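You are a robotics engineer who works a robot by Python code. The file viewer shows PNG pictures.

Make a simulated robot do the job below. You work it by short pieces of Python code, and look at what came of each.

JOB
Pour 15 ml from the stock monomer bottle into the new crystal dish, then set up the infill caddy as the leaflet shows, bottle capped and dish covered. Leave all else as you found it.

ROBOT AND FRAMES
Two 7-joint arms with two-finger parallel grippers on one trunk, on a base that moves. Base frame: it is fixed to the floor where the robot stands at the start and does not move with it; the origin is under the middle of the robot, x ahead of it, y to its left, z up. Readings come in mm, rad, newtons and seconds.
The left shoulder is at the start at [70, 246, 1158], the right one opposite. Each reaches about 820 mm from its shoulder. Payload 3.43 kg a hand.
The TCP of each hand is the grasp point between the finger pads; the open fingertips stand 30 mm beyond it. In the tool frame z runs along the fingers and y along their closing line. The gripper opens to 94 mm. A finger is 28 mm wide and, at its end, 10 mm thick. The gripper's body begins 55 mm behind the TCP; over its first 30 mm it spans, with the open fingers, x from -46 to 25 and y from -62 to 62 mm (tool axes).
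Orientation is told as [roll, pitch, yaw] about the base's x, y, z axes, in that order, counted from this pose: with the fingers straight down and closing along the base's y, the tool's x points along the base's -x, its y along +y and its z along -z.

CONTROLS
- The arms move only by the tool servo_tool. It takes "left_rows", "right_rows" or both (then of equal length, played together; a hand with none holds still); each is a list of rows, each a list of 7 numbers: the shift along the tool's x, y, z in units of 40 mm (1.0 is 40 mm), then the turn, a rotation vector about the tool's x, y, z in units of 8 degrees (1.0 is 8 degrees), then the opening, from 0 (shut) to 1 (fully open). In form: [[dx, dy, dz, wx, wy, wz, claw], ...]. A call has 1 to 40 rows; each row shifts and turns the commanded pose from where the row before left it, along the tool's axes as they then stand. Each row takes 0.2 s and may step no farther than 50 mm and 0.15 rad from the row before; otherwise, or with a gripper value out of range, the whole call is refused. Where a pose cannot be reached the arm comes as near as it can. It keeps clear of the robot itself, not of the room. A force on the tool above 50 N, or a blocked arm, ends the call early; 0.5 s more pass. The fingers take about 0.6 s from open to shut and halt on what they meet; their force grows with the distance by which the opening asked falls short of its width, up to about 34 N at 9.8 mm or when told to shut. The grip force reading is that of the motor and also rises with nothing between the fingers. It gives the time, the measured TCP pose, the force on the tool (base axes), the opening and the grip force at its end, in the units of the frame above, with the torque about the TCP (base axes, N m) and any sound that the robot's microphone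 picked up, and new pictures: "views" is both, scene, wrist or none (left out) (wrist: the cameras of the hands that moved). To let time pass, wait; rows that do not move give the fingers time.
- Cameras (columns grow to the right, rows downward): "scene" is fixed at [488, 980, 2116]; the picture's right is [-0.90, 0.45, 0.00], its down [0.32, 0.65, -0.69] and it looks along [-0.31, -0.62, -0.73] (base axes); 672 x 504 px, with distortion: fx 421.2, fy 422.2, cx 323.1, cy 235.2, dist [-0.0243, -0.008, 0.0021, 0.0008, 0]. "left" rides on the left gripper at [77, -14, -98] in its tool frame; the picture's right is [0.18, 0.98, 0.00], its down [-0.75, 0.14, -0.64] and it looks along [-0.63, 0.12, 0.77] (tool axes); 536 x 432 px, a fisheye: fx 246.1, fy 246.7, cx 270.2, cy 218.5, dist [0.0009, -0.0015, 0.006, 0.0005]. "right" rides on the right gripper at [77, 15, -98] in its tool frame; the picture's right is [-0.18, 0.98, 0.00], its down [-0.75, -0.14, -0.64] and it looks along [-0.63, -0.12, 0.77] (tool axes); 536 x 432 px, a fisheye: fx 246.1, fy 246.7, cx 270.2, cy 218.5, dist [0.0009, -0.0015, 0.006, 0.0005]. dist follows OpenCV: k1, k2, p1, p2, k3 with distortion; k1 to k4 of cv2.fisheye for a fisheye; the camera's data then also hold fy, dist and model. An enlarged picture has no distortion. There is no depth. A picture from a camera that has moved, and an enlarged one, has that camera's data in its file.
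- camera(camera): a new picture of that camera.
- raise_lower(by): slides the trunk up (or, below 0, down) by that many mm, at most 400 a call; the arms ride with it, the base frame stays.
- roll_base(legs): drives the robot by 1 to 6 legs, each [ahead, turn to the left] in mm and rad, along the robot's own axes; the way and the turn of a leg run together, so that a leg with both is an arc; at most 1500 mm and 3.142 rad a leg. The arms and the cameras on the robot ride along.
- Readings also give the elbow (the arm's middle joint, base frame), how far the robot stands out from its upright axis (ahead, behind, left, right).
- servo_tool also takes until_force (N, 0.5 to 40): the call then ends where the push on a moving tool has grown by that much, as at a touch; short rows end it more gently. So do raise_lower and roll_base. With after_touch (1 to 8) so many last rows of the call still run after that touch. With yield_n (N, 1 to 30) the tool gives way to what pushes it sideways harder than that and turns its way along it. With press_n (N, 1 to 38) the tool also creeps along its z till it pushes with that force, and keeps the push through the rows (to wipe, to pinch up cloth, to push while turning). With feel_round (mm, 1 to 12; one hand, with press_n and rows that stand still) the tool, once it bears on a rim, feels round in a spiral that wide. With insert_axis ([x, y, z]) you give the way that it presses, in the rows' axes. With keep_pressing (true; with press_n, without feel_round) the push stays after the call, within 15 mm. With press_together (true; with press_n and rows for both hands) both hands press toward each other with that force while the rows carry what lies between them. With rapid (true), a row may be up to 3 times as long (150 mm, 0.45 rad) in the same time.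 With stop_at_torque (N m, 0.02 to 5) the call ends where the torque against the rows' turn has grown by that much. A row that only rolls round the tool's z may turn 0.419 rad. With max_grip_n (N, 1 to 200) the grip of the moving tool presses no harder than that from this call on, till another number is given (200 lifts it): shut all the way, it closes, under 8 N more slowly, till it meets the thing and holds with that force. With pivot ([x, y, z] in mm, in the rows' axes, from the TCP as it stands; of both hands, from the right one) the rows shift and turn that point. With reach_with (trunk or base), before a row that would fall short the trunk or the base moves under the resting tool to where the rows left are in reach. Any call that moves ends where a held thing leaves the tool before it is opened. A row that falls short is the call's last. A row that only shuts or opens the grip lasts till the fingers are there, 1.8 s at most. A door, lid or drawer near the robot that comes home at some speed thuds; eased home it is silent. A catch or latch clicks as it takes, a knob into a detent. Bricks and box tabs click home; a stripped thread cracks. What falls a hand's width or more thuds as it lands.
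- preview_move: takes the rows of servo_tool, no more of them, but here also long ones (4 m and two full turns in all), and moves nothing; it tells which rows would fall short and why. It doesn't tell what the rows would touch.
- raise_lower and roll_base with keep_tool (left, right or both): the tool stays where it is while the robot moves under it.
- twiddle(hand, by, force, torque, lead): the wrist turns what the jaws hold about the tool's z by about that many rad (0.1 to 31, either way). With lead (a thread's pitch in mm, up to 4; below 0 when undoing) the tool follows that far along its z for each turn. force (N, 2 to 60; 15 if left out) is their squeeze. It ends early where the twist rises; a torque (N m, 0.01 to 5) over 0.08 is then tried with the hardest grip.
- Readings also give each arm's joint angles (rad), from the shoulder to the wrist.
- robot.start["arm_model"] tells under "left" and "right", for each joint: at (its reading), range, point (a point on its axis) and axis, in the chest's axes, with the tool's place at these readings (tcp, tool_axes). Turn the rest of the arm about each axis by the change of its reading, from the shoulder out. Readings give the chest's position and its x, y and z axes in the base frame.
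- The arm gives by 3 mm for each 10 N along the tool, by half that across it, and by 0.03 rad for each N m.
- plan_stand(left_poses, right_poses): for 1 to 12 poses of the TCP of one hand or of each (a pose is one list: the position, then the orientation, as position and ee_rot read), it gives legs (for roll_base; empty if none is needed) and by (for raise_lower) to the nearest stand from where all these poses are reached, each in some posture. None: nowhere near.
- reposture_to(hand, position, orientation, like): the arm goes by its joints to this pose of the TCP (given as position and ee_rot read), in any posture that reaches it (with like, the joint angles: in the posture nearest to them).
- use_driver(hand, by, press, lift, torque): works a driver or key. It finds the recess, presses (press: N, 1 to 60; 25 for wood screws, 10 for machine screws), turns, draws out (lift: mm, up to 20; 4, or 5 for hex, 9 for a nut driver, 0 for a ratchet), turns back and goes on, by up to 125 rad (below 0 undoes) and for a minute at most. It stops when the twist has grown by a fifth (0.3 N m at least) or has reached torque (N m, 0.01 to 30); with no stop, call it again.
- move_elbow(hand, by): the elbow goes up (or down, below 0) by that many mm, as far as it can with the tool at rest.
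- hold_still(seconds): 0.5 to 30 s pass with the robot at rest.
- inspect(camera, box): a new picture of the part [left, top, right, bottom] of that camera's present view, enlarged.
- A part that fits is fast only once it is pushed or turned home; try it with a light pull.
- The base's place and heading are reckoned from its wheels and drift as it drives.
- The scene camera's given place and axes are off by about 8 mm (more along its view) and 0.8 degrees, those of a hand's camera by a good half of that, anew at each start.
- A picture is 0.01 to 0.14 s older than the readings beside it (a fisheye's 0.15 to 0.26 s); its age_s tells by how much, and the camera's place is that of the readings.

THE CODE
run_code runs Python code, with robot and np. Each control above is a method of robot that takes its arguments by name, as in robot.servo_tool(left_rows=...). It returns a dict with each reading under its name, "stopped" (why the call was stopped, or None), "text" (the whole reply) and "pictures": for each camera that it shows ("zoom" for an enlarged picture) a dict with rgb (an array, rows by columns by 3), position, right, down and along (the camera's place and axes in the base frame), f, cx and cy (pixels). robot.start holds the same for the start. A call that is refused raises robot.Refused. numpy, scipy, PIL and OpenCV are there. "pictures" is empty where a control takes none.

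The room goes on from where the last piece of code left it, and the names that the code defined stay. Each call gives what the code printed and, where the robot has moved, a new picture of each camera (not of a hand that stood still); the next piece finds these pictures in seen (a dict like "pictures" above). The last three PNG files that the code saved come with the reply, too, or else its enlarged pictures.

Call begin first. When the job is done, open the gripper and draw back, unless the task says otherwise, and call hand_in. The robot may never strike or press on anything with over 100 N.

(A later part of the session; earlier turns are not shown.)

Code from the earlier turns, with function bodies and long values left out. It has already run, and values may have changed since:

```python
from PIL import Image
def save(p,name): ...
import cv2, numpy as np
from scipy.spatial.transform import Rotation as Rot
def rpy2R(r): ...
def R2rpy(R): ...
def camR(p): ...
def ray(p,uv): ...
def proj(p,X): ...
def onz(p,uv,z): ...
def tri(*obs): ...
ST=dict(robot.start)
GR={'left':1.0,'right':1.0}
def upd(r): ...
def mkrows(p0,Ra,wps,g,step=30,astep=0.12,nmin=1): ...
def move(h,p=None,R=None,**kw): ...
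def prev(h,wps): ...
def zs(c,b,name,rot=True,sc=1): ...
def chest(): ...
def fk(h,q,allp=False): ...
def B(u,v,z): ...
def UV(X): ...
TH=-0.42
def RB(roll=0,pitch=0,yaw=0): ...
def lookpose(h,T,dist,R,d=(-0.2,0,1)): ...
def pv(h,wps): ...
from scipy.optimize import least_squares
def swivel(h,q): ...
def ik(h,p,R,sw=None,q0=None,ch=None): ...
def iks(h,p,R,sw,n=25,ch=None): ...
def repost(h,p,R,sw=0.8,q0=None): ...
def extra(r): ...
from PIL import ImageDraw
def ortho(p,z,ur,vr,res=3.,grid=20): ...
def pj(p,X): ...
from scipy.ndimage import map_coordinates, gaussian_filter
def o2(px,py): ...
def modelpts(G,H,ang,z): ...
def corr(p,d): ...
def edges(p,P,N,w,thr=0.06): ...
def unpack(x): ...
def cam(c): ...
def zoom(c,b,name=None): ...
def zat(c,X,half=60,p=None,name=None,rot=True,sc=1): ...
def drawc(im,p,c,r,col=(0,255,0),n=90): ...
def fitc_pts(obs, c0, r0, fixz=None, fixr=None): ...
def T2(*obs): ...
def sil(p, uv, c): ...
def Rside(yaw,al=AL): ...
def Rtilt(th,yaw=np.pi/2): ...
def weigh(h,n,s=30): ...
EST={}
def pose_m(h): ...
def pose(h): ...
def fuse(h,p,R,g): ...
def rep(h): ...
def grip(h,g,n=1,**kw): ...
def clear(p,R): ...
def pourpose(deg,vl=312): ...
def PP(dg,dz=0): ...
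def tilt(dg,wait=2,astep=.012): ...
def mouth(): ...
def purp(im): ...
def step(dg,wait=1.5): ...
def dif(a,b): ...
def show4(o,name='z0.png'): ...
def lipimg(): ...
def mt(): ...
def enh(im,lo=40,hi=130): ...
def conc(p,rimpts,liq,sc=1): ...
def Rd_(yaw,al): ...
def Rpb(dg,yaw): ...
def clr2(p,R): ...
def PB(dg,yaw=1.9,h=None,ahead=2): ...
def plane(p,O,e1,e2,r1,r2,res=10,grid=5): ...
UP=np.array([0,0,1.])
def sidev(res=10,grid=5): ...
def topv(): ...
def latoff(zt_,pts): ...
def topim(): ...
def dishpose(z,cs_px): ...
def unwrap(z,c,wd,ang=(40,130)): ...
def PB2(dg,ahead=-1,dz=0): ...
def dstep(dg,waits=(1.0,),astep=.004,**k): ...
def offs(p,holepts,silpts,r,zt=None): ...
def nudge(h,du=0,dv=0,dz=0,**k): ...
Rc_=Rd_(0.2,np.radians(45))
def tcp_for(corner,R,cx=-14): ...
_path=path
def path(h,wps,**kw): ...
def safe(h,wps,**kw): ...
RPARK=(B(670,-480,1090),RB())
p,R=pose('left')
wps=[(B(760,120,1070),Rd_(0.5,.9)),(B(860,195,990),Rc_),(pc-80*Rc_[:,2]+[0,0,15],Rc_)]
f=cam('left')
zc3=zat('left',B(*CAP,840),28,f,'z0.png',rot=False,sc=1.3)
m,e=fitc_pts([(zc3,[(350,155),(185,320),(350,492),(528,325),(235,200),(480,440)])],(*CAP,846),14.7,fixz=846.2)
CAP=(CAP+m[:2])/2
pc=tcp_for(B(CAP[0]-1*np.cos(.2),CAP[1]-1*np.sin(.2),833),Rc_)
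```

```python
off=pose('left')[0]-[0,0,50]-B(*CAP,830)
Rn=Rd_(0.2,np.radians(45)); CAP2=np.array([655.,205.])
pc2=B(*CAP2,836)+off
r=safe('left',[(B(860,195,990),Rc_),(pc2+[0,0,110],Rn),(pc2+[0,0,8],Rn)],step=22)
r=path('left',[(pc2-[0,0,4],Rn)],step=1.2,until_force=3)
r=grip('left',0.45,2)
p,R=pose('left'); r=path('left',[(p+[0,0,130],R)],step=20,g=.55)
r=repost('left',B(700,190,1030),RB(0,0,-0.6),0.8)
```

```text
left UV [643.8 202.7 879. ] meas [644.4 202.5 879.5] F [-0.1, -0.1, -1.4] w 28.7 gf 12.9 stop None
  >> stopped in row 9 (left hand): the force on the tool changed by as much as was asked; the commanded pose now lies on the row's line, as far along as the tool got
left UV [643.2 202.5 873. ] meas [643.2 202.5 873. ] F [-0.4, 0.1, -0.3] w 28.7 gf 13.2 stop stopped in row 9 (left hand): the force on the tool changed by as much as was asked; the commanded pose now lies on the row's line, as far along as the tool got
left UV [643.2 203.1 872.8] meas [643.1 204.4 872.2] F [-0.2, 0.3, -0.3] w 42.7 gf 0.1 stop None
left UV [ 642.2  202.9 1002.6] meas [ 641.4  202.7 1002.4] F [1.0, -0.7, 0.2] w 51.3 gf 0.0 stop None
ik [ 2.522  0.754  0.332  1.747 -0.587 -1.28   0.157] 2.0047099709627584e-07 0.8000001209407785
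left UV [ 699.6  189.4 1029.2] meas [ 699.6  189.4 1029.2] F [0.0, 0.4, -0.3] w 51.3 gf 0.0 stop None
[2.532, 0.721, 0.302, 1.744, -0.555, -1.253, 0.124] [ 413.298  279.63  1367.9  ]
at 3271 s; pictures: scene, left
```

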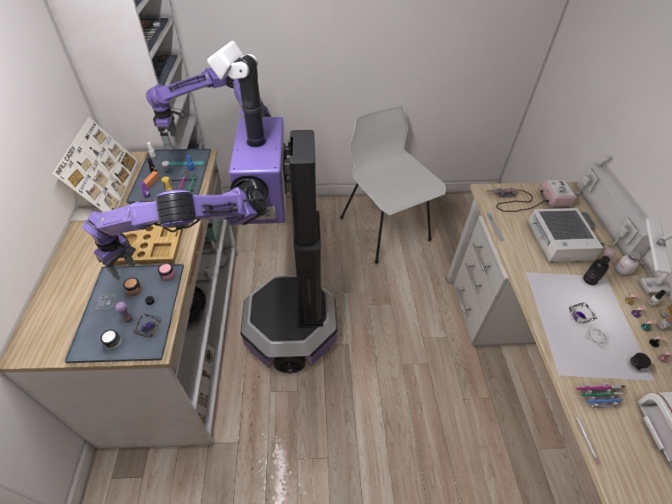

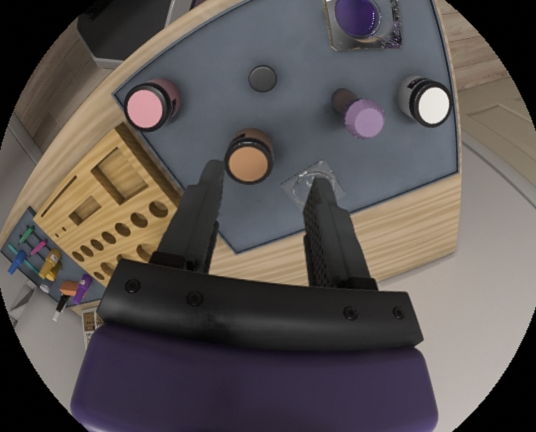

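```python
from scipy.spatial import ConvexHull
RZ=Rot.from_euler('z',TH).as_matrix()
def revpts(c,prof,n=72):
    t=np.linspace(0,2*np.pi,n,endpoint=False)
    return np.vstack([np.c_[c[0]+r*np.cos(t),c[1]+r*np.sin(t),np.full(n,z)] for z,r in prof])@RZ.T
def cedges(p,a,n,w,thr=6):
    g=gaussian_filter(p['rgb'].astype(float),(1,1,0)); s=np.arange(-w,w+.01,.5); S=a[:,None]+s[None,:,None]*n[:,None]
    Hh,W=g.shape[:2]; ok=(S[...,0].min(1)>1)&(S[...,0].max(1)<W-2)&(S[...,1].min(1)>1)&(S[...,1].max(1)<Hh-2)
    I=np.stack([map_coordinates(g[...,k],[S[...,1],S[...,0]],order=1) for k in range(3)],-1)
    Dm=np.linalg.norm(I[:,4:]-I[:,:-4],axis=2); i=Dm.argmax(1); ok&=(Dm.max(1)>thr)&(i>0)&(i<Dm.shape[1]-1)
    return ok,a+n*s[i+2][:,None]
def fitrev(views,c0,prof,free='',ws=(5,2.5,1.2,.8),name=None):
    prof=np.array(prof,float); x=np.array([c0[0],c0[1],0,0.])
    def pts(x): return revpts(x[:2],prof+[x[2],x[3]])
    for w in ws:
        E=[]
        for p in views:
            X=pts(x); uv=pj(p,X); h=ConvexHull(uv).vertices; a=uv[h]
            t=np.roll(a,-1,0)-np.roll(a,1,0); n=np.c_[t[:,1],-t[:,0]]; n/=np.linalg.norm(n,axis=1)[:,None]
            sc=p['f']/((X.mean(0)-p['position'])@p['along']); ok,e=cedges(p,a,n,max(3,w*sc)); E.append((h[ok],e[ok],n[ok],sc))
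        def f(x): 
            X=pts(x); return np.concatenate([((pj(p,X[i])-e)*n).sum(1)/sc for p,(i,e,n,sc) in zip(views,E)]+[[x[2]*(.05 if 'z' in free else 100),x[3]*(.05 if 'r' in free else 100)]])
        s=least_squares(f,x,loss='cauchy',f_scale=max(.2,w/4)); x=s.x
    if name:
        ims=[]
        for p in views:
            im=Image.fromarray(p['rgb']); uv=pj(p,pts(x)); d=ImageDraw.Draw(im)
            for u,v in uv[ConvexHull(uv).vertices]: d.ellipse([u-1,v-1,u+1,v+1],fill=(0,255,0))
            ims.append(np.array(im.resize((360,360))))
        Image.fromarray(np.hstack(ims)).save(name)
    return x,round(float(np.median(np.abs(s.fun))),2),len(s.fun)
CV=[];CP=[]
for yw in [-0.6,-2.2,0.9]:
    r=safe('left',[(B(655,205,915),RB(0,0,yw))],g=.7,step=25,astep=.14,quiet=True); robot.hold_still(seconds=.5)
    CV.append(zat('left',B(655,205,846),32)); CP.append(pose_m('left')); print(ST['left_joint angles'])
capprof=[(837.5,14.7),(853.3,14.7),(854,14.1)]
print(fitrev(CV,(655,205),capprof,'zr',name='z0.png'))
for z in CV: print(fitrev([z],(655,205),capprof))
```

```text
[2.391, 0.773, 0.183, 1.871, -0.848, -0.916, 0.124]
[2.278, 1.011, 0.419, 1.874, -1.026, -1.157, -1.307]
[2.417, 0.443, -0.04, 1.873, -0.419, -0.654, 1.239]
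(array([655.72 , 204.818,  -1.637,   0.187]), 0.15, 205)
(array([655.045, 205.103,  -0.   ,  -0.   ]), 0.06, 76)
(array([655.846, 205.742,  -0.   ,  -0.   ]), 0.06, 75)
(array([656.089, 203.316,   0.   ,   0.   ]), 0.06, 76)
at 3282 s; pictures: scene, left, z0.png
```

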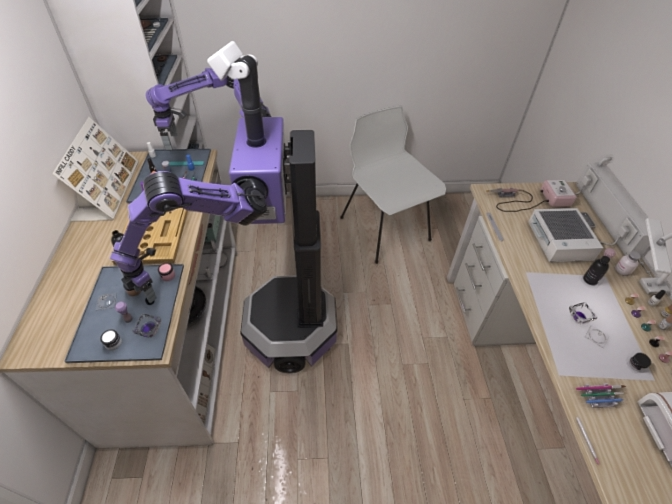

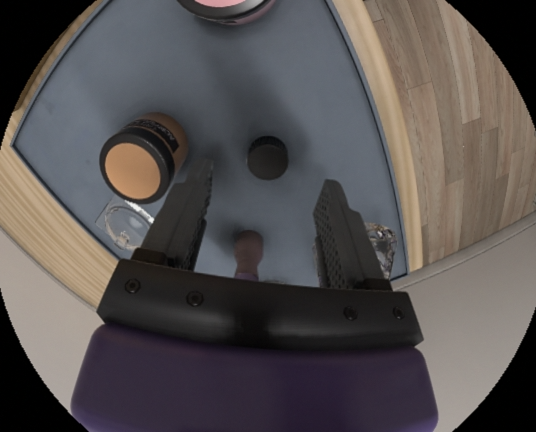

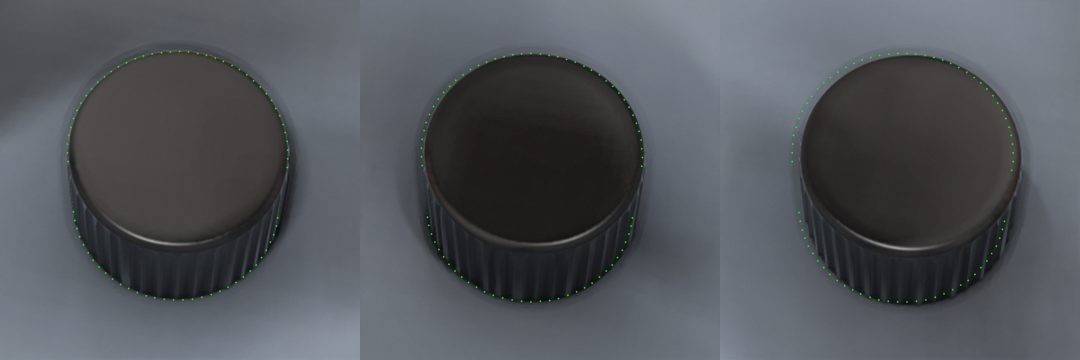

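```python
capprof=[(836,14.8),(851.7,14.8),(852.4,14.2)]
bs=[]
for z,(p,R) in zip(CV,CP):
    x=fitrev([z],(655,205),capprof)[0]; bs.append(R.T@(B(x[0],x[1],0)-B(655.7,204.7,0)))
print(np.array(bs),np.mean(bs,0))
Rc=RB(0,0,0.0)
r=path('left',[(B(655.7,204.7,900),Rc)],g=.55,astep=.14,quiet=True)
r=path('left',[(B(655.7,204.7,868.7),Rc)],step=4,until_force=4)
robot.hold_still(seconds=.5)
z=zat('left',B(655,205,846),32); p,R=pose_m('left'); x=fitrev([z],(655.7,204.7),capprof,ws=(2,1,.8),name='z0.png'); print(x, 'in tool',R.T@(B(*x[0][:2],p[2])-p))
```

```text
[[ 0.019  0.104 -0.   ]
 [ 0.117 -0.392 -0.   ]
 [ 0.027 -1.032 -0.002]] [ 0.055 -0.44  -0.001]
left UV [655.6 204.3 868.1] meas [655.4 203.5 867.1] F [0.7, 0.0, 3.1] w 51.9 gf 0.9 stop None
(array([654.871, 204.769,   0.   ,   0.   ]), 0.13, 76) in tool [0.498 1.247 0.   ]
at 3287 s; pictures: scene, left, z0.png
```

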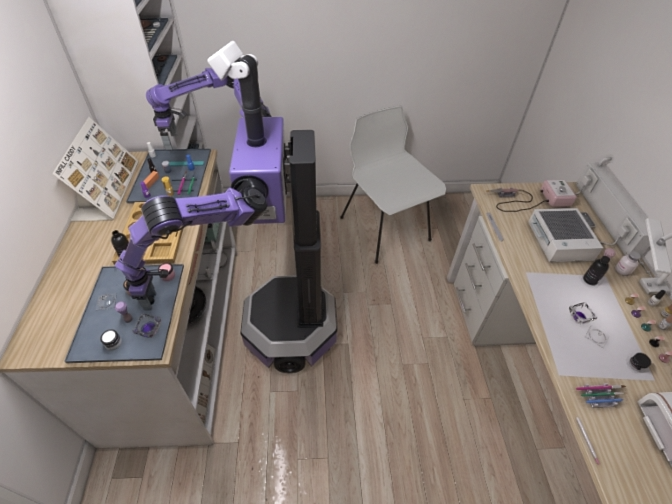

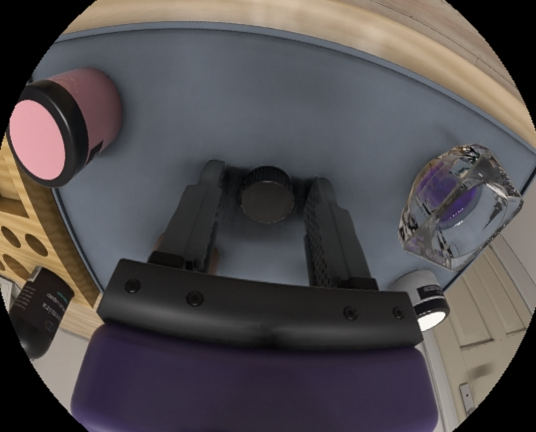

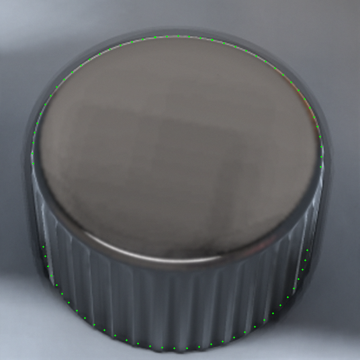

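```python
nudge('left',-0.3,0.8,2.5)
r=grip('left',0.0,max_grip_n=15); r=grip('left',0.0,2)
ZCAPG=pose('left')[0][2]
Rc2=RB(0,0,-0.9)
r=safe('left',[(B(655,205,1060),Rc),(B(770,20,1060),Rc2),(B(808,-23,1035),Rc2)],step=25)
print(ST['left_joint angles'])
# right hand: flipped side grip, from the near right
Rh=Rd_(0.65,np.radians(78)); ph=B(808.3,-23,908)
for q in iks('right',ph,Rh,0.9,14): print(q)
print(ST['right_joint angles'])
```

```text
left UV [654.8 204.3 868.2] meas [655.8 205.2 869.6] F [-0.6, 0.2, -1.1] w 29.4 gf 13.3 stop None
left UV [655.1 204.6 868.6] meas [655.8 205.2 869.7] F [0.2, -0.9, -0.4] w 29.0 gf 12.7 stop None
left UV [ 806.9  -23.4 1035.5] meas [ 806.1  -23.8 1035.9] F [0.0, 1.4, -0.1] w 29.0 gf 13.4 stop None
[2.101, 0.169, 0.675, 1.148, -0.302, -1.419, 0.051]
[ 1.562 -0.055  0.763  1.293 -0.604  0.889  2.279]
[2.334, 1.171, 0.92, 1.885, -0.695, -1.873, 1.223]
at 3294 s; pictures: scene, left
```

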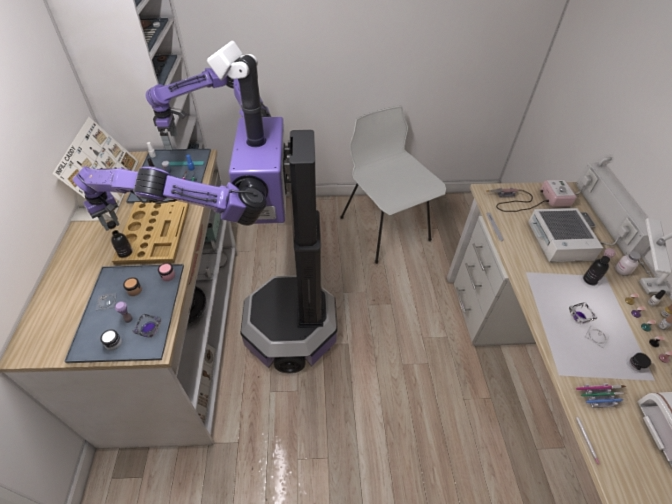

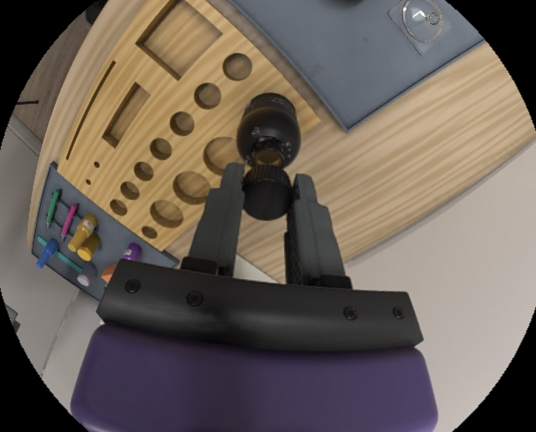

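```python
q=np.array([1.562,-0.055,0.763,1.293,-0.604,0.889,2.279])
for s_ in [0,60,120,180]:
    q,e=ik('right',ph-s_*Rh[:,2]+[0,0,s_*.5],Rh,0.9,q); print(q,e)
pst=ph-180*Rh[:,2]+[0,0,100]; print(UV(pst))
r=safe('right',[(B(660,-330,1090),RB())])
r=repost('right',pst,Rh,0.9,q)
print(pv('right',[(ph-90*Rh[:,2]+[0,0,10],Rh),(ph,Rh)]))
r=safe('right',[(ph-85*Rh[:,2]+[0,0,8],Rh)],step=15,g=.93)
robot.hold_still(seconds=.5)
fr=cam('right'); zr=zat('right',B(808,-23,950),75,fr,'z0.png',rot=False,sc=1.6)
```

```text
[ 1.562 -0.055  0.763  1.293 -0.604  0.889  2.279] 4.884008680580683e-07
[ 1.733  0.102  0.771  1.675 -0.593  1.054  2.146] 0.0003134415084781063
[ 1.888  0.241  0.761  1.988 -0.589  1.172  2.054] 0.000217560377056472
[ 2.049  0.379  0.737  2.265 -0.576  1.25   1.986] 0.00017401018175954602
[ 668.136 -129.553 1045.424]
right UV [ 660.2 -330.2 1090.4] meas [ 660.3 -330.4 1090.8] F [-0.1, 0.2, -0.2] w 93.7 gf 0.1 stop None
ik [ 2.076  0.393  0.748  2.279 -0.546  1.232  1.982] 1.0487362630364834e-09 0.8999999994076477
right UV [ 668.6 -130.1 1045.6] meas [ 668.6 -130.1 1045.6] F [-0.3, 0.0, 0.3] w 93.7 gf 0.0 stop None
[2.051, 0.419, 0.766, 2.276, -0.546, 1.216, 1.957] [ 522.268 -493.862 1306.8  ]
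every row is in reach
right UV [741.9 -72.8 933.1] meas [741.7 -72.4 932.7] F [0.4, 0.8, -0.4] w 86.8 gf 0.0 stop None
at 3303 s; pictures: scene, right, z0.png
```

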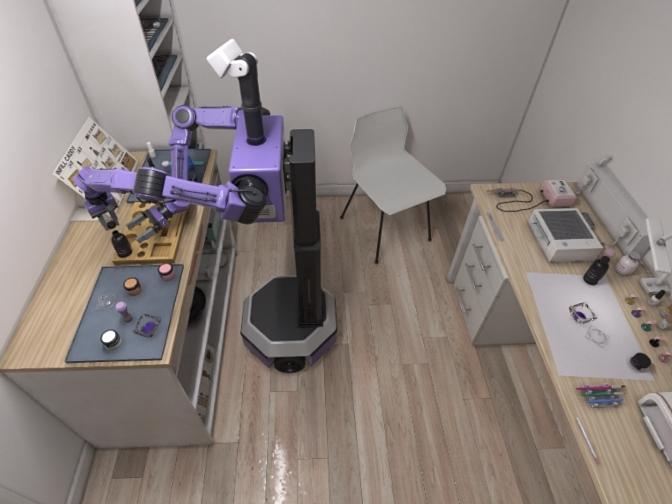

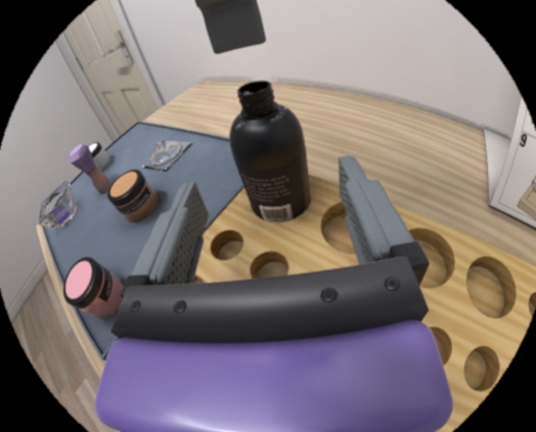

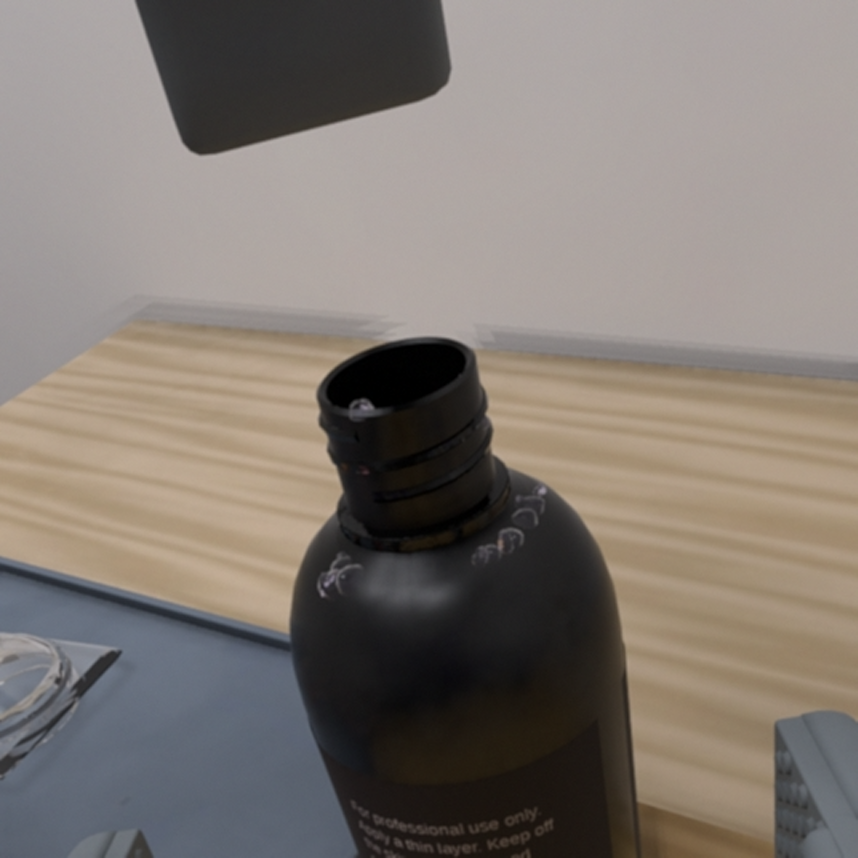

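```python
hc=np.array([807.7,-23.7])
s_=[sil(zr,a,hc) for a in [(292,640),(627,680),(318,400),(478,360)]]; print(s_)
o=np.mean([a[0] for a in s_[:2]]); n=np.array([-np.sin(.65),np.cos(.65)]); c_=hc+o*n; print(c_)
ph=B(*c_,908)
r=path('right',[(ph-40*Rh[:,2],Rh),(ph,Rh)],step=7,until_force=4)
assert not r['stopped']
r=grip('right',0.0,max_grip_n=7); r=grip('right',0.0,3,max_grip_n=25)
print(robot.hold_still(seconds=2)['right_mean force'])
```

```text
[(28.8, 938.2), (-26.4, 914.5), (13.7, 970.9), (-9.5, 970.5)]
[806.974 -22.745]
right UV [807.4 -22.4 908.8] meas [807.8 -22.1 909.4] F [-0.1, -0.3, 1.0] w 86.8 gf 0.0 stop None
right UV [807.1 -22.2 908.7] meas [806.4 -21.9 908.6] F [-0.5, -0.3, -0.6] w 61.6 gf 6.3 stop None
right UV [806.9 -22.2 908.7] meas [806.3 -22.1 908.7] F [-0.4, 0.1, 1.5] w 61.3 gf 22.4 stop None
[-0.21, 0.02, 1.21]
at 3312 s; pictures: scene, right
```

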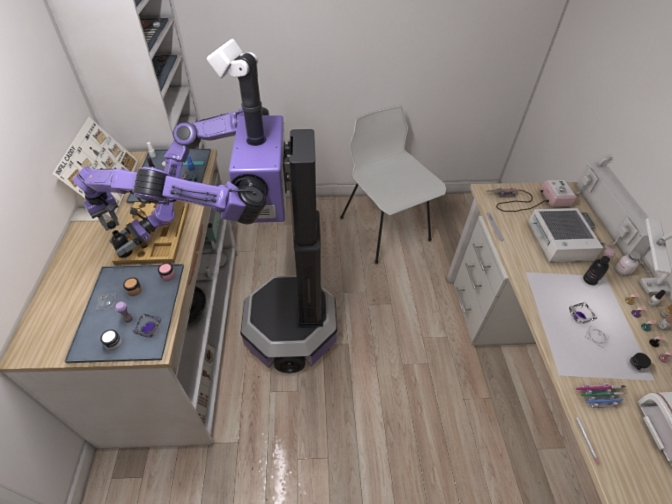

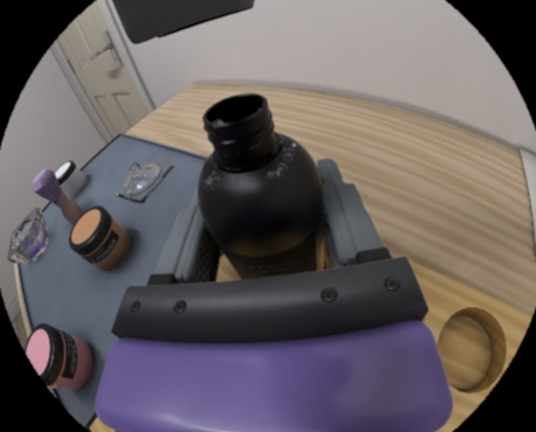

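```python
r=safe('left',[(B(806.5,-21.5,1013),Rc2)],step=6)
robot.hold_still(seconds=.5)
zl=zoom('left',[225,130,315,225]); zr=zoom('right',[170,20,300,150])
Image.fromarray(np.hstack([zl['rgb'],zr['rgb']])).resize((1608,804),Image.BICUBIC).save('z0.png')
```

```text
left UV [ 806.7  -21.3 1013.1] meas [ 807.1  -20.8 1013.2] F [0.5, 0.0, 0.1] w 29.0 gf 13.2 stop None
at 3313 s; pictures: scene, left, z0.png
```

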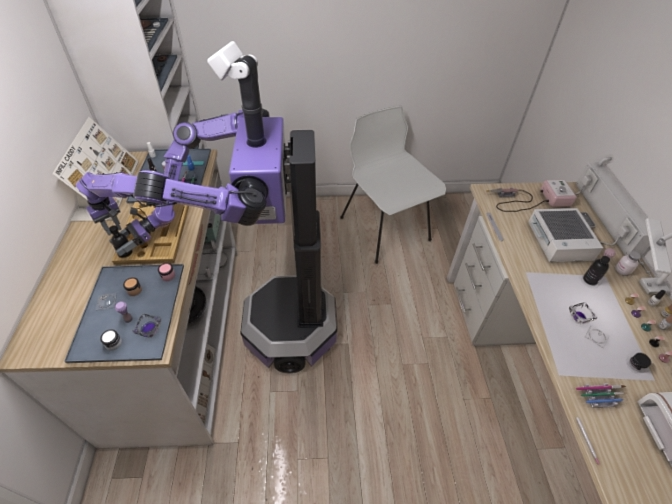

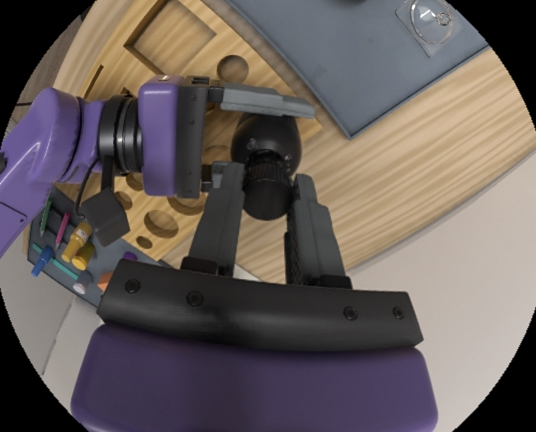

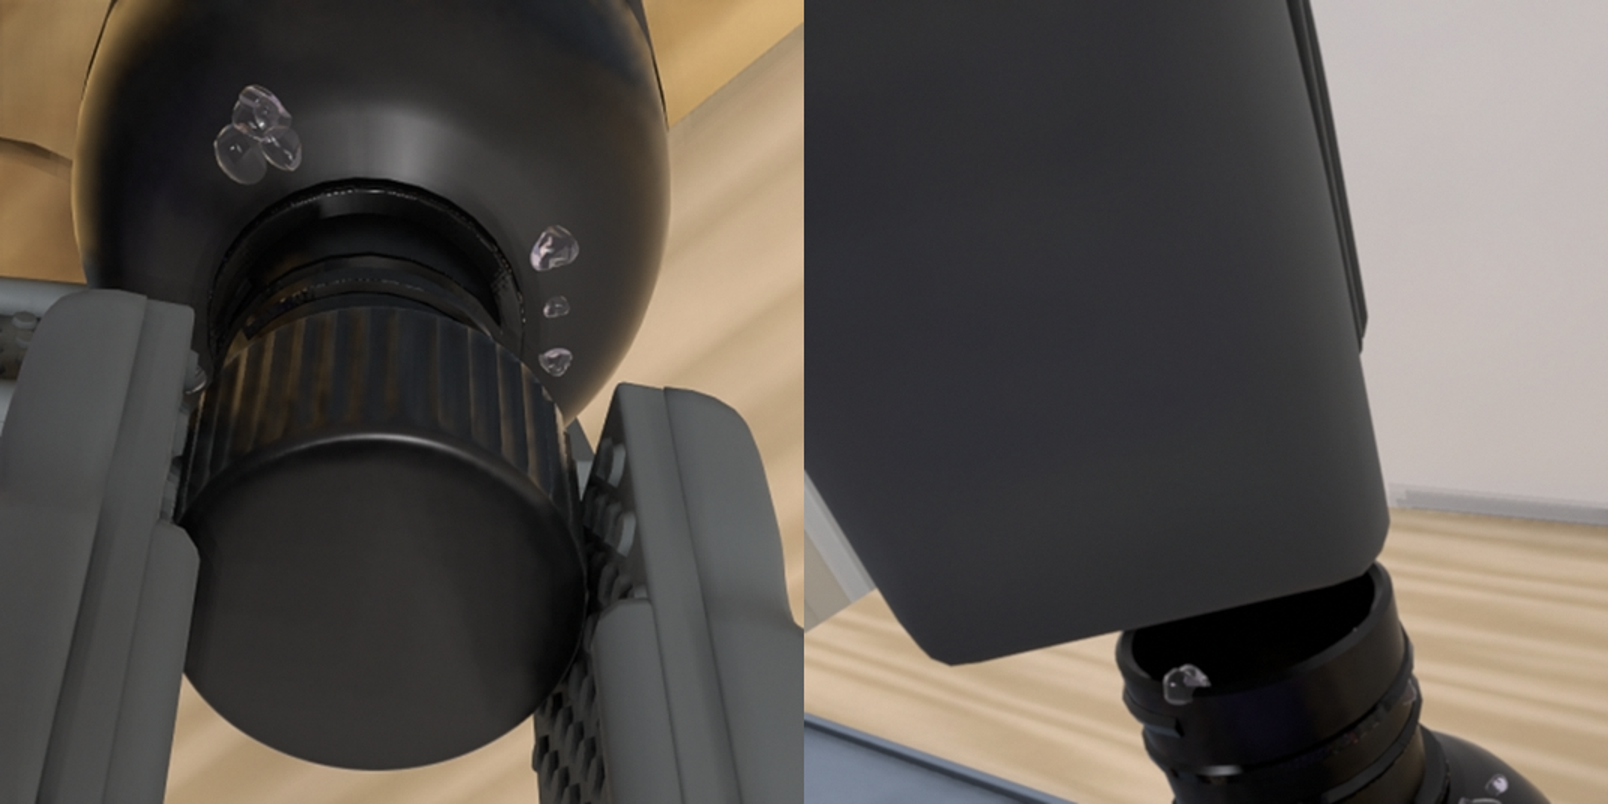

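```python
p,R=pose_m('left'); zcb=p[2]-33.3
ct=fitc_pts([(zl,[np.array(a)/1.5 for a in [(380,770),(220,710),(185,660),(540,700),(300,757),(470,752)]])],(807,-21,zcb+16),14.5,fixz=zcb+15.8,fixr=14.6); print('cap',ct,UV(p))
cl=fitc_pts([(zl,[np.array(a)/1.5 for a in [(365,178),(280,205),(215,290),(470,215),(522,300)]])],(807,-21,954),13.9,fixr=13.9,fixz=953); print('collar',cl)
print('body',[sil(zl,np.array(a)/1.5,ct[0]) for a in [(72,180),(671,180)]])
Rc3=RB(0,0,0.65)
r=safe('left',[(B(806.5,-21.5,1013),Rc3)],astep=.14)
robot.hold_still(seconds=.5)
zr=zoom('right',[180,35,290,150]); pm=pose_m('left')[0]
dv_=B(np.cos(.65),np.sin(.65),0); lv_=np.cross(UP,dv_)
plane(zr,B(806.5,-21.5,972),-lv_,UP,(-22,22),(-15,26),16,5).save('z0.png')
```

```text
cap (array([806.486, -20.589, 995.7  ,  14.6  ]), np.float64(0.12693253317852293)) [ 807.127  -20.793 1013.2  ]
collar (array([807.018, -22.885, 953.   ,  13.9  ]), np.float64(0.1448154350794924))
body [(-28.1, 949.7), (26.0, 942.8)]
left UV [ 806.8  -21.9 1012.5] meas [ 807.4  -22.7 1011.5] F [-0.8, -0.2, 0.5] w 29.0 gf 12.9 stop None
at 3317 s; pictures: scene, left, z0.png
```

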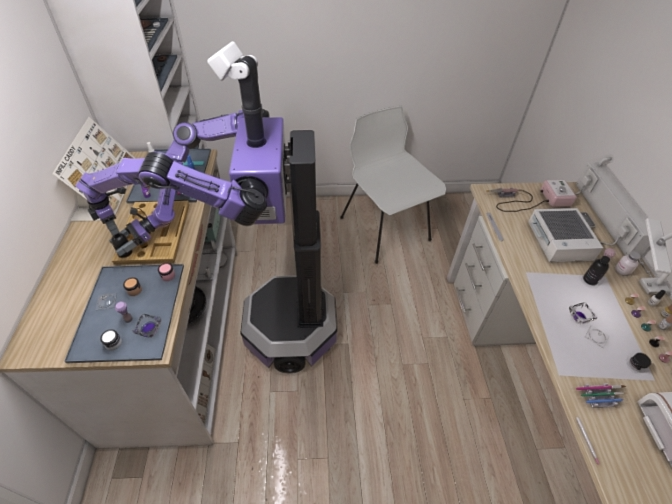

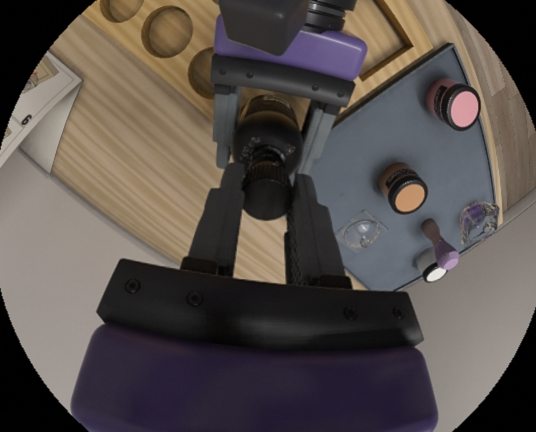

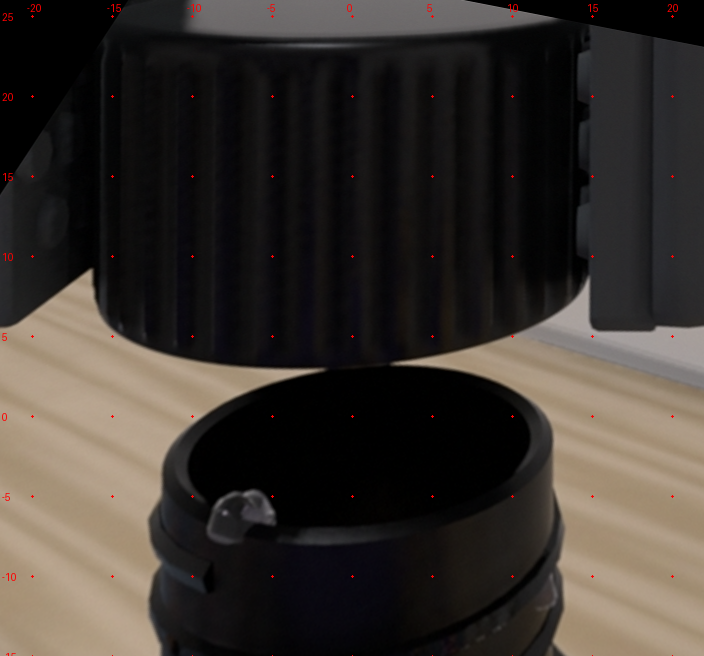

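```python
d_=UV(-1.0*lv_-0.8*dv_); nudge('left',d_[0],d_[1],-3)
robot.hold_still(seconds=.5)
def capview(name='z0.png'):
    zr=zoom('right',[180,40,300,175]); im=plane(zr,B(806.5,-21.5,972),-lv_,UP,(-24,24),(-26,24),13,5)
    a=np.array(im); Image.fromarray(np.clip((a/255.)**.6*255,0,255).astype(np.uint8)).save(name)
capview('z0.png')
r=nudge('left',0,0,-24,step=1,until_force=3,quiet=False)
capview('z1.png')
```

```text
>> stopped in row 19 (left hand): the force on the tool changed by as much as was asked; the commanded pose now lies on the row's line, as far along as the tool got
left UV [808.1 -22.1 995.5] meas [808.1 -22.1 995.5] F [1.0, -0.1, 0.4] w 29.0 gf 12.9 stop stopped in row 19 (left hand): the force on the tool changed by as much as was asked; the commanded pose now lies on the row's line, as far along as the tool got
at 3322 s; pictures: scene, left, z0.png, z1.png
```

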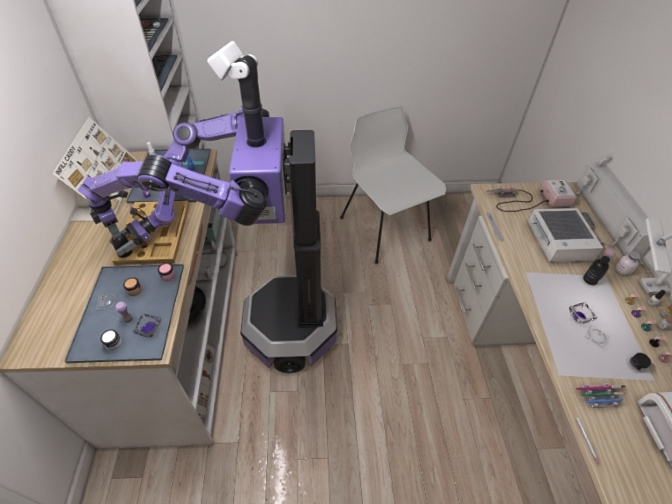

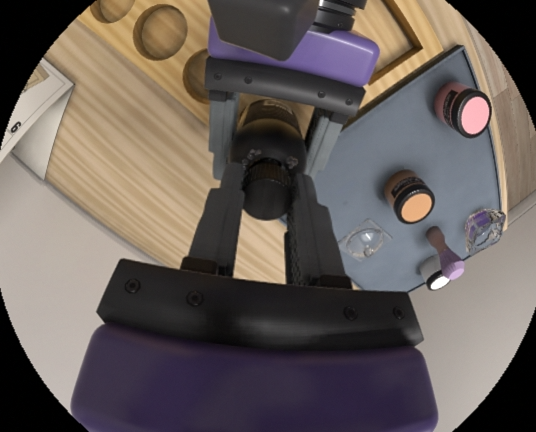

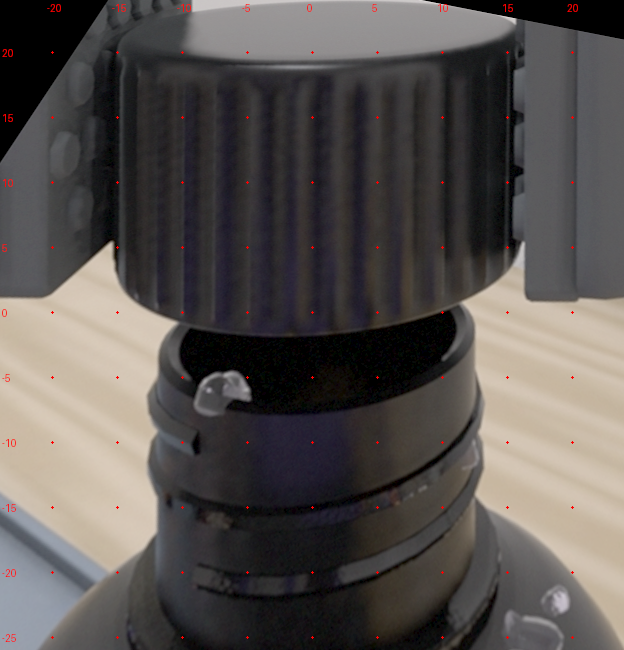

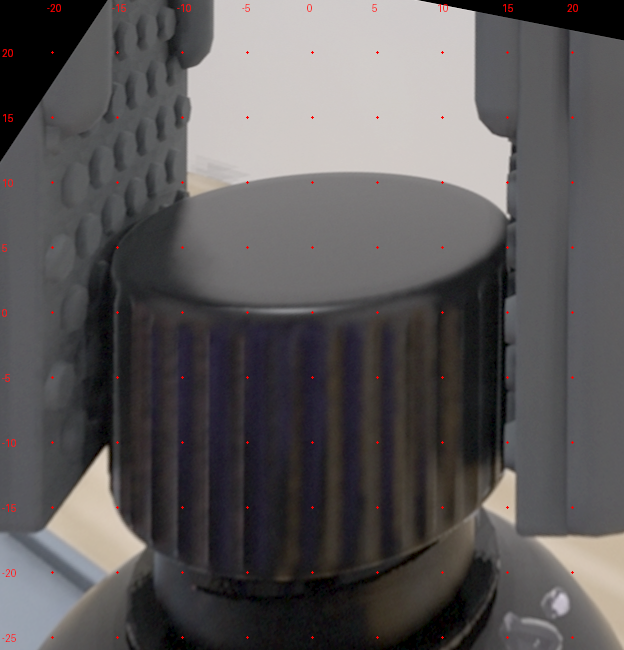

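```python
r=upd(robot.twiddle(hand='left',by=16,force=15,torque=0.45,lead=3.5)); EST.pop('left',None); extra(r); rep('left'); rep('right'); print(ST['left_ee_rot'],ST['left_joint angles'])
capview('z1.png')
```

```text
>> fingers rolled: 7.697
  >> strokes: 5
  >> stopped: the twist at the wrist rose to the torque asked for
left UV [808.3 -22.6 990.9] meas [808.3 -22.6 990.9] F [0.3, -0.3, 0.1] w 45.6 gf 0.0 stop the twist at the wrist rose to the torque asked for
right UV [806.9 -22.2 908.7] meas [806.4 -22.1 908.6] F [0.0, -0.1, 0.0] w 61.3 gf 23.2 stop the twist at the wrist rose to the torque asked for
[0.0, 0.002, -1.277] [2.135, -0.052, 0.316, 1.145, 0.051, -1.206, -0.173]
at 3357 s; pictures: scene, left, z1.png
```

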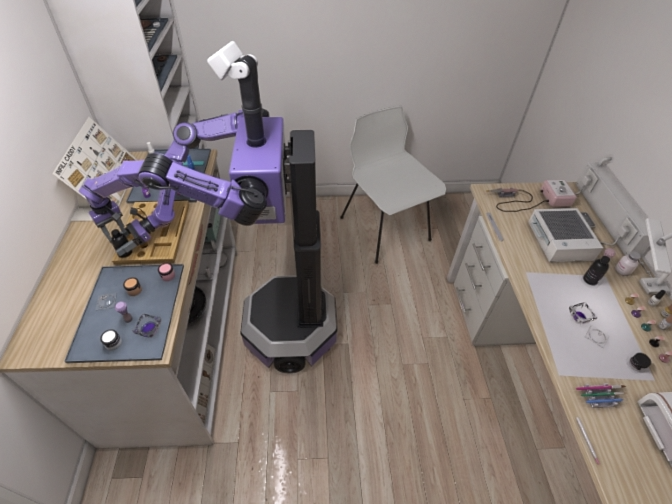

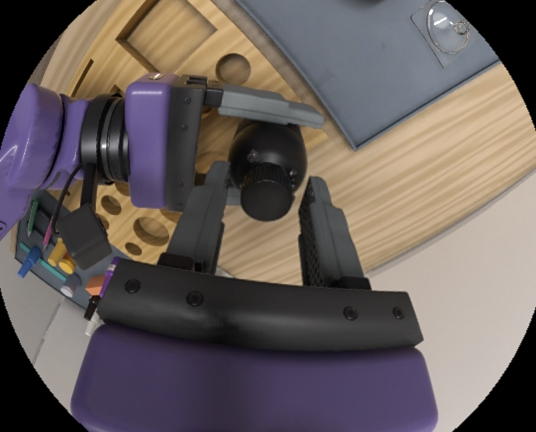

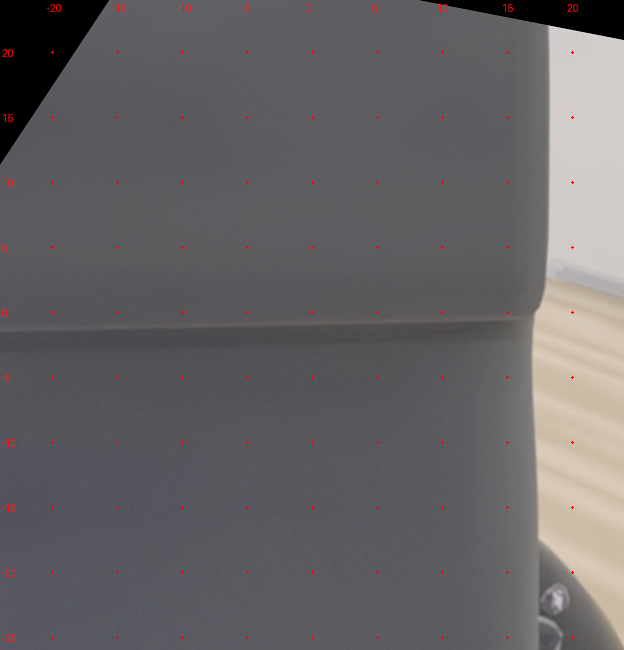

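```python
GR['left']=.55
r=grip('left',.6,1,max_grip_n=200)
p,R=pose('left'); r=path('left',[(p+[0,0,50],R)],step=15)
capview('z1.png')
```

```text
left UV [808.3 -22.6 990.9] meas [808.3 -22.5 990.8] F [0.3, 0.1, 0.3] w 56.6 gf 0.1 stop None
left UV [ 807.5  -22.4 1040.4] meas [ 806.   -22.1 1039.5] F [-0.3, 0.1, 0.1] w 56.6 gf 0.0 stop None
at 3359 s; pictures: scene, left, z1.png
```

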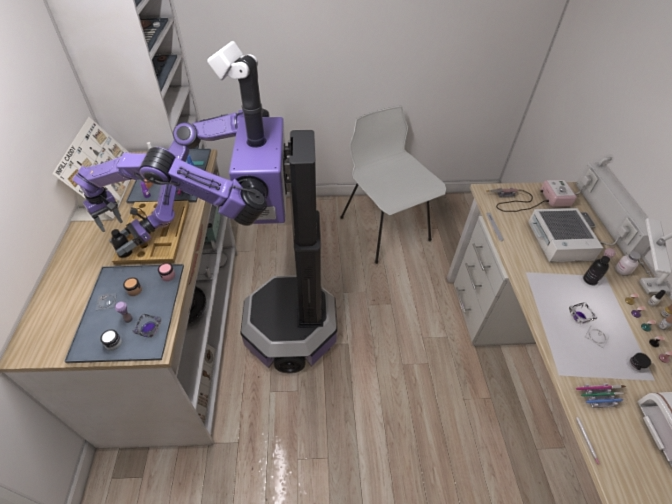

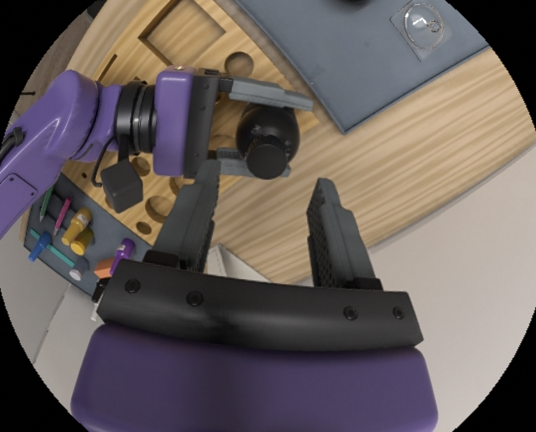

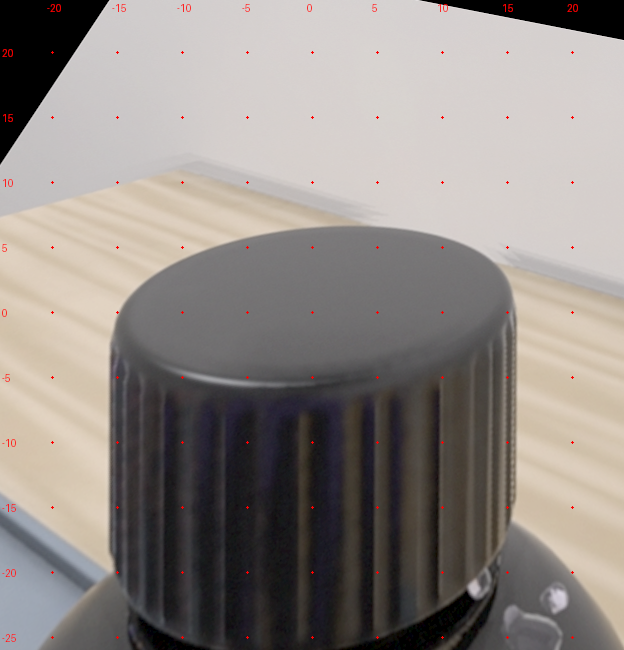

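```python
r=grip('right',0.74,2); r=grip('right',0.93,2,max_grip_n=200)
p,R=pose('right')
r=safe('right',[(p-85*R[:,2]+[0,0,8],R),(pst,Rh),(B(660,-260,1080),Rd_(0.3,1.1))],step=20)
r=repost('right',*RPARK,0.9)
SV={k:[] for k in ['pink','tan','white','dust','lid']}
GUESS={'pink':(620,85,860),'tan':(725,152,860),'white':(737,372,860),'dust':(715,280,880),'lid':(816,202,855)}
def snap(h,names,half=40):
    robot.hold_still(seconds=.5); f=cam(h)
    for n in names: SV.setdefault(n,[]).append(zat(h,B(*GUESS[n]),half,f))
r=safe('left',[(B(740,80,1050),RB(0,0,-.3)),(B(670,110,985),RB(0,0,0))],g=1,quiet=True); snap('left',['pink','tan'],45)
r=safe('left',[(B(660,60,1000),RB(0,0,-1.6))],quiet=True); snap('left',['pink'],45)
r=safe('left',[(B(720,120,1000),RB(0,0,-1.6))],quiet=True); snap('left',['tan'],45)
r=safe('left',[(B(720,270,1010),RB(0,0,-1.6))],quiet=True); snap('left',['white','dust'],48)
r=safe('left',[(B(725,330,1010),RB(0,0,0.))],quiet=True); snap('left',['white','dust'],48)
r=safe('left',[(B(660,250,990),RB(0,-.7,0.3))],quiet=True); snap('left',['white','dust'],48)
Image.fromarray(np.hstack([SV['pink'][0]['rgb'],SV['pink'][1]['rgb'],SV['white'][2]['rgb']])).save('z0.png')
Image.fromarray(np.hstack([z['rgb'] for z in SV['dust']])).save('z1.png')
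```

```text
right UV [806.7 -22.1 908.6] meas [806.4 -22.  908.4] F [-0.6, -0.3, -0.2] w 69.1 gf 0.0 stop None
right UV [806.7 -22.1 908.5] meas [806.7 -22.  908.2] F [0.1, 0.3, -0.3] w 87.4 gf 0.1 stop None
Traceback (most recent call last):
  File "code101", line 4, in <module>
    r=safe('right',[(p-85*R[:,2]+[0,0,8],R),(pst,Rh),(B(660,-260,1080),Rd_(0.3,1.1))],step=20)
  File "code88", line 9, in safe
    if 'every row is in reach' not in t: raise RuntimeError('NOT MOVED: '+t[:300])
                                         ^^^^^^^^^^^^^^^^^^^^^^^^^^^^^^^^^^^^^^^^^
RuntimeError: NOT MOVED: right hand would fall short: row 5 (row 5: joint 4 at its end (1 is at the shoulder); short by 12.0 mm and 0.035 rad; the last pose is in reach with the trunk moved by 50.0 mm; with reach_with the robot looks for a place from which the rows are in reach)
at 3361 s; pictures: scene, right
```

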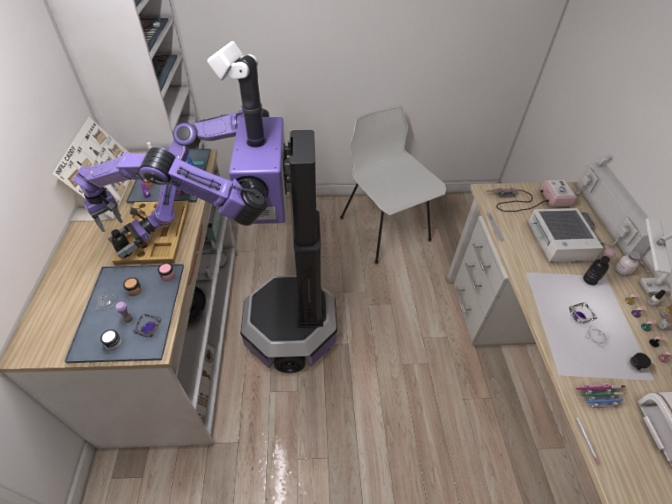

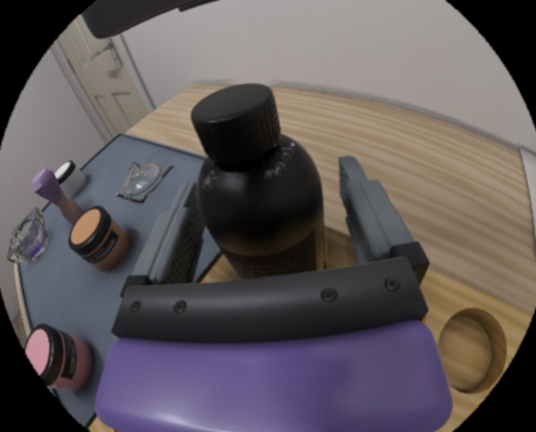

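```python
p,R=pose('right')
r=safe('right',[(p-85*R[:,2]+[0,0,8],R),(pst,Rh)],step=20)
r=safe('left',[(B(800,0,1080),RB(0,0,-.6)),(B(720,110,1070),RB(0,0,-.3))],g=1,quiet=True)
r=safe('right',[(B(700,-260,1080),Rd_(0.4,.9))],step=20)
r=repost('right',*RPARK,0.9)
SV={k:[] for k in ['pink','tan','white','dust','lid']}
GUESS={'pink':(620,85,860),'tan':(725,152,860),'white':(737,372,860),'dust':(715,280,880),'lid':(816,202,855)}
def snap(h,names,half=40):
    robot.hold_still(seconds=.5); f=cam(h)
    for n in names: SV.setdefault(n,[]).append(zat(h,B(*GUESS[n]),half,f))
r=safe('left',[(B(670,110,985),RB(0,0,0))],g=1,quiet=True); snap('left',['pink','tan'],45)
r=safe('left',[(B(660,60,1000),RB(0,0,-1.6))],quiet=True); snap('left',['pink'],45)
r=safe('left',[(B(710,120,1010),RB(0,0,-1.6))],quiet=True); snap('left',['tan'],45)
r=safe('left',[(B(720,270,1010),RB(0,0,-1.6))],quiet=True); snap('left',['white','dust'],48)
r=safe('left',[(B(725,330,1010),RB(0,0,0.))],quiet=True); snap('left',['white','dust'],48)
r=safe('left',[(B(660,250,990),RB(0,-.7,0.3))],quiet=True); snap('left',['white','dust'],48)
Image.fromarray(np.hstack([SV['pink'][0]['rgb'],SV['pink'][1]['rgb'],SV['white'][2]['rgb']])).save('z0.png')
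Image.fromarray(np.hstack([z['rgb'] for z in SV['dust']])).save('z1.png')
```

```text
right UV [ 668.9 -130.3 1045.4] meas [ 669.5 -130.9 1045.3] F [0.4, 0.1, 0.4] w 87.4 gf 0.0 stop None
right UV [ 700.2 -260.5 1079.8] meas [ 700.4 -260.9 1079.7] F [0.0, -0.4, -0.1] w 87.4 gf 0.1 stop None
ik [ 2.751  0.834  0.313  1.879 -0.533 -1.459  0.896] 6.256966586551568e-08 0.9000000323890952
right UV [ 670.4 -481.2 1089.4] meas [ 670.4 -481.2 1089.4] F [0.4, 0.0, 0.2] w 87.4 gf 0.1 stop None
[2.702, 0.918, 0.408, 1.874, -0.574, -1.553, 0.974] [ 373.157 -621.015 1353.3  ]
at 3387 s; pictures: scene, right, left, z0.png, z1.png
```

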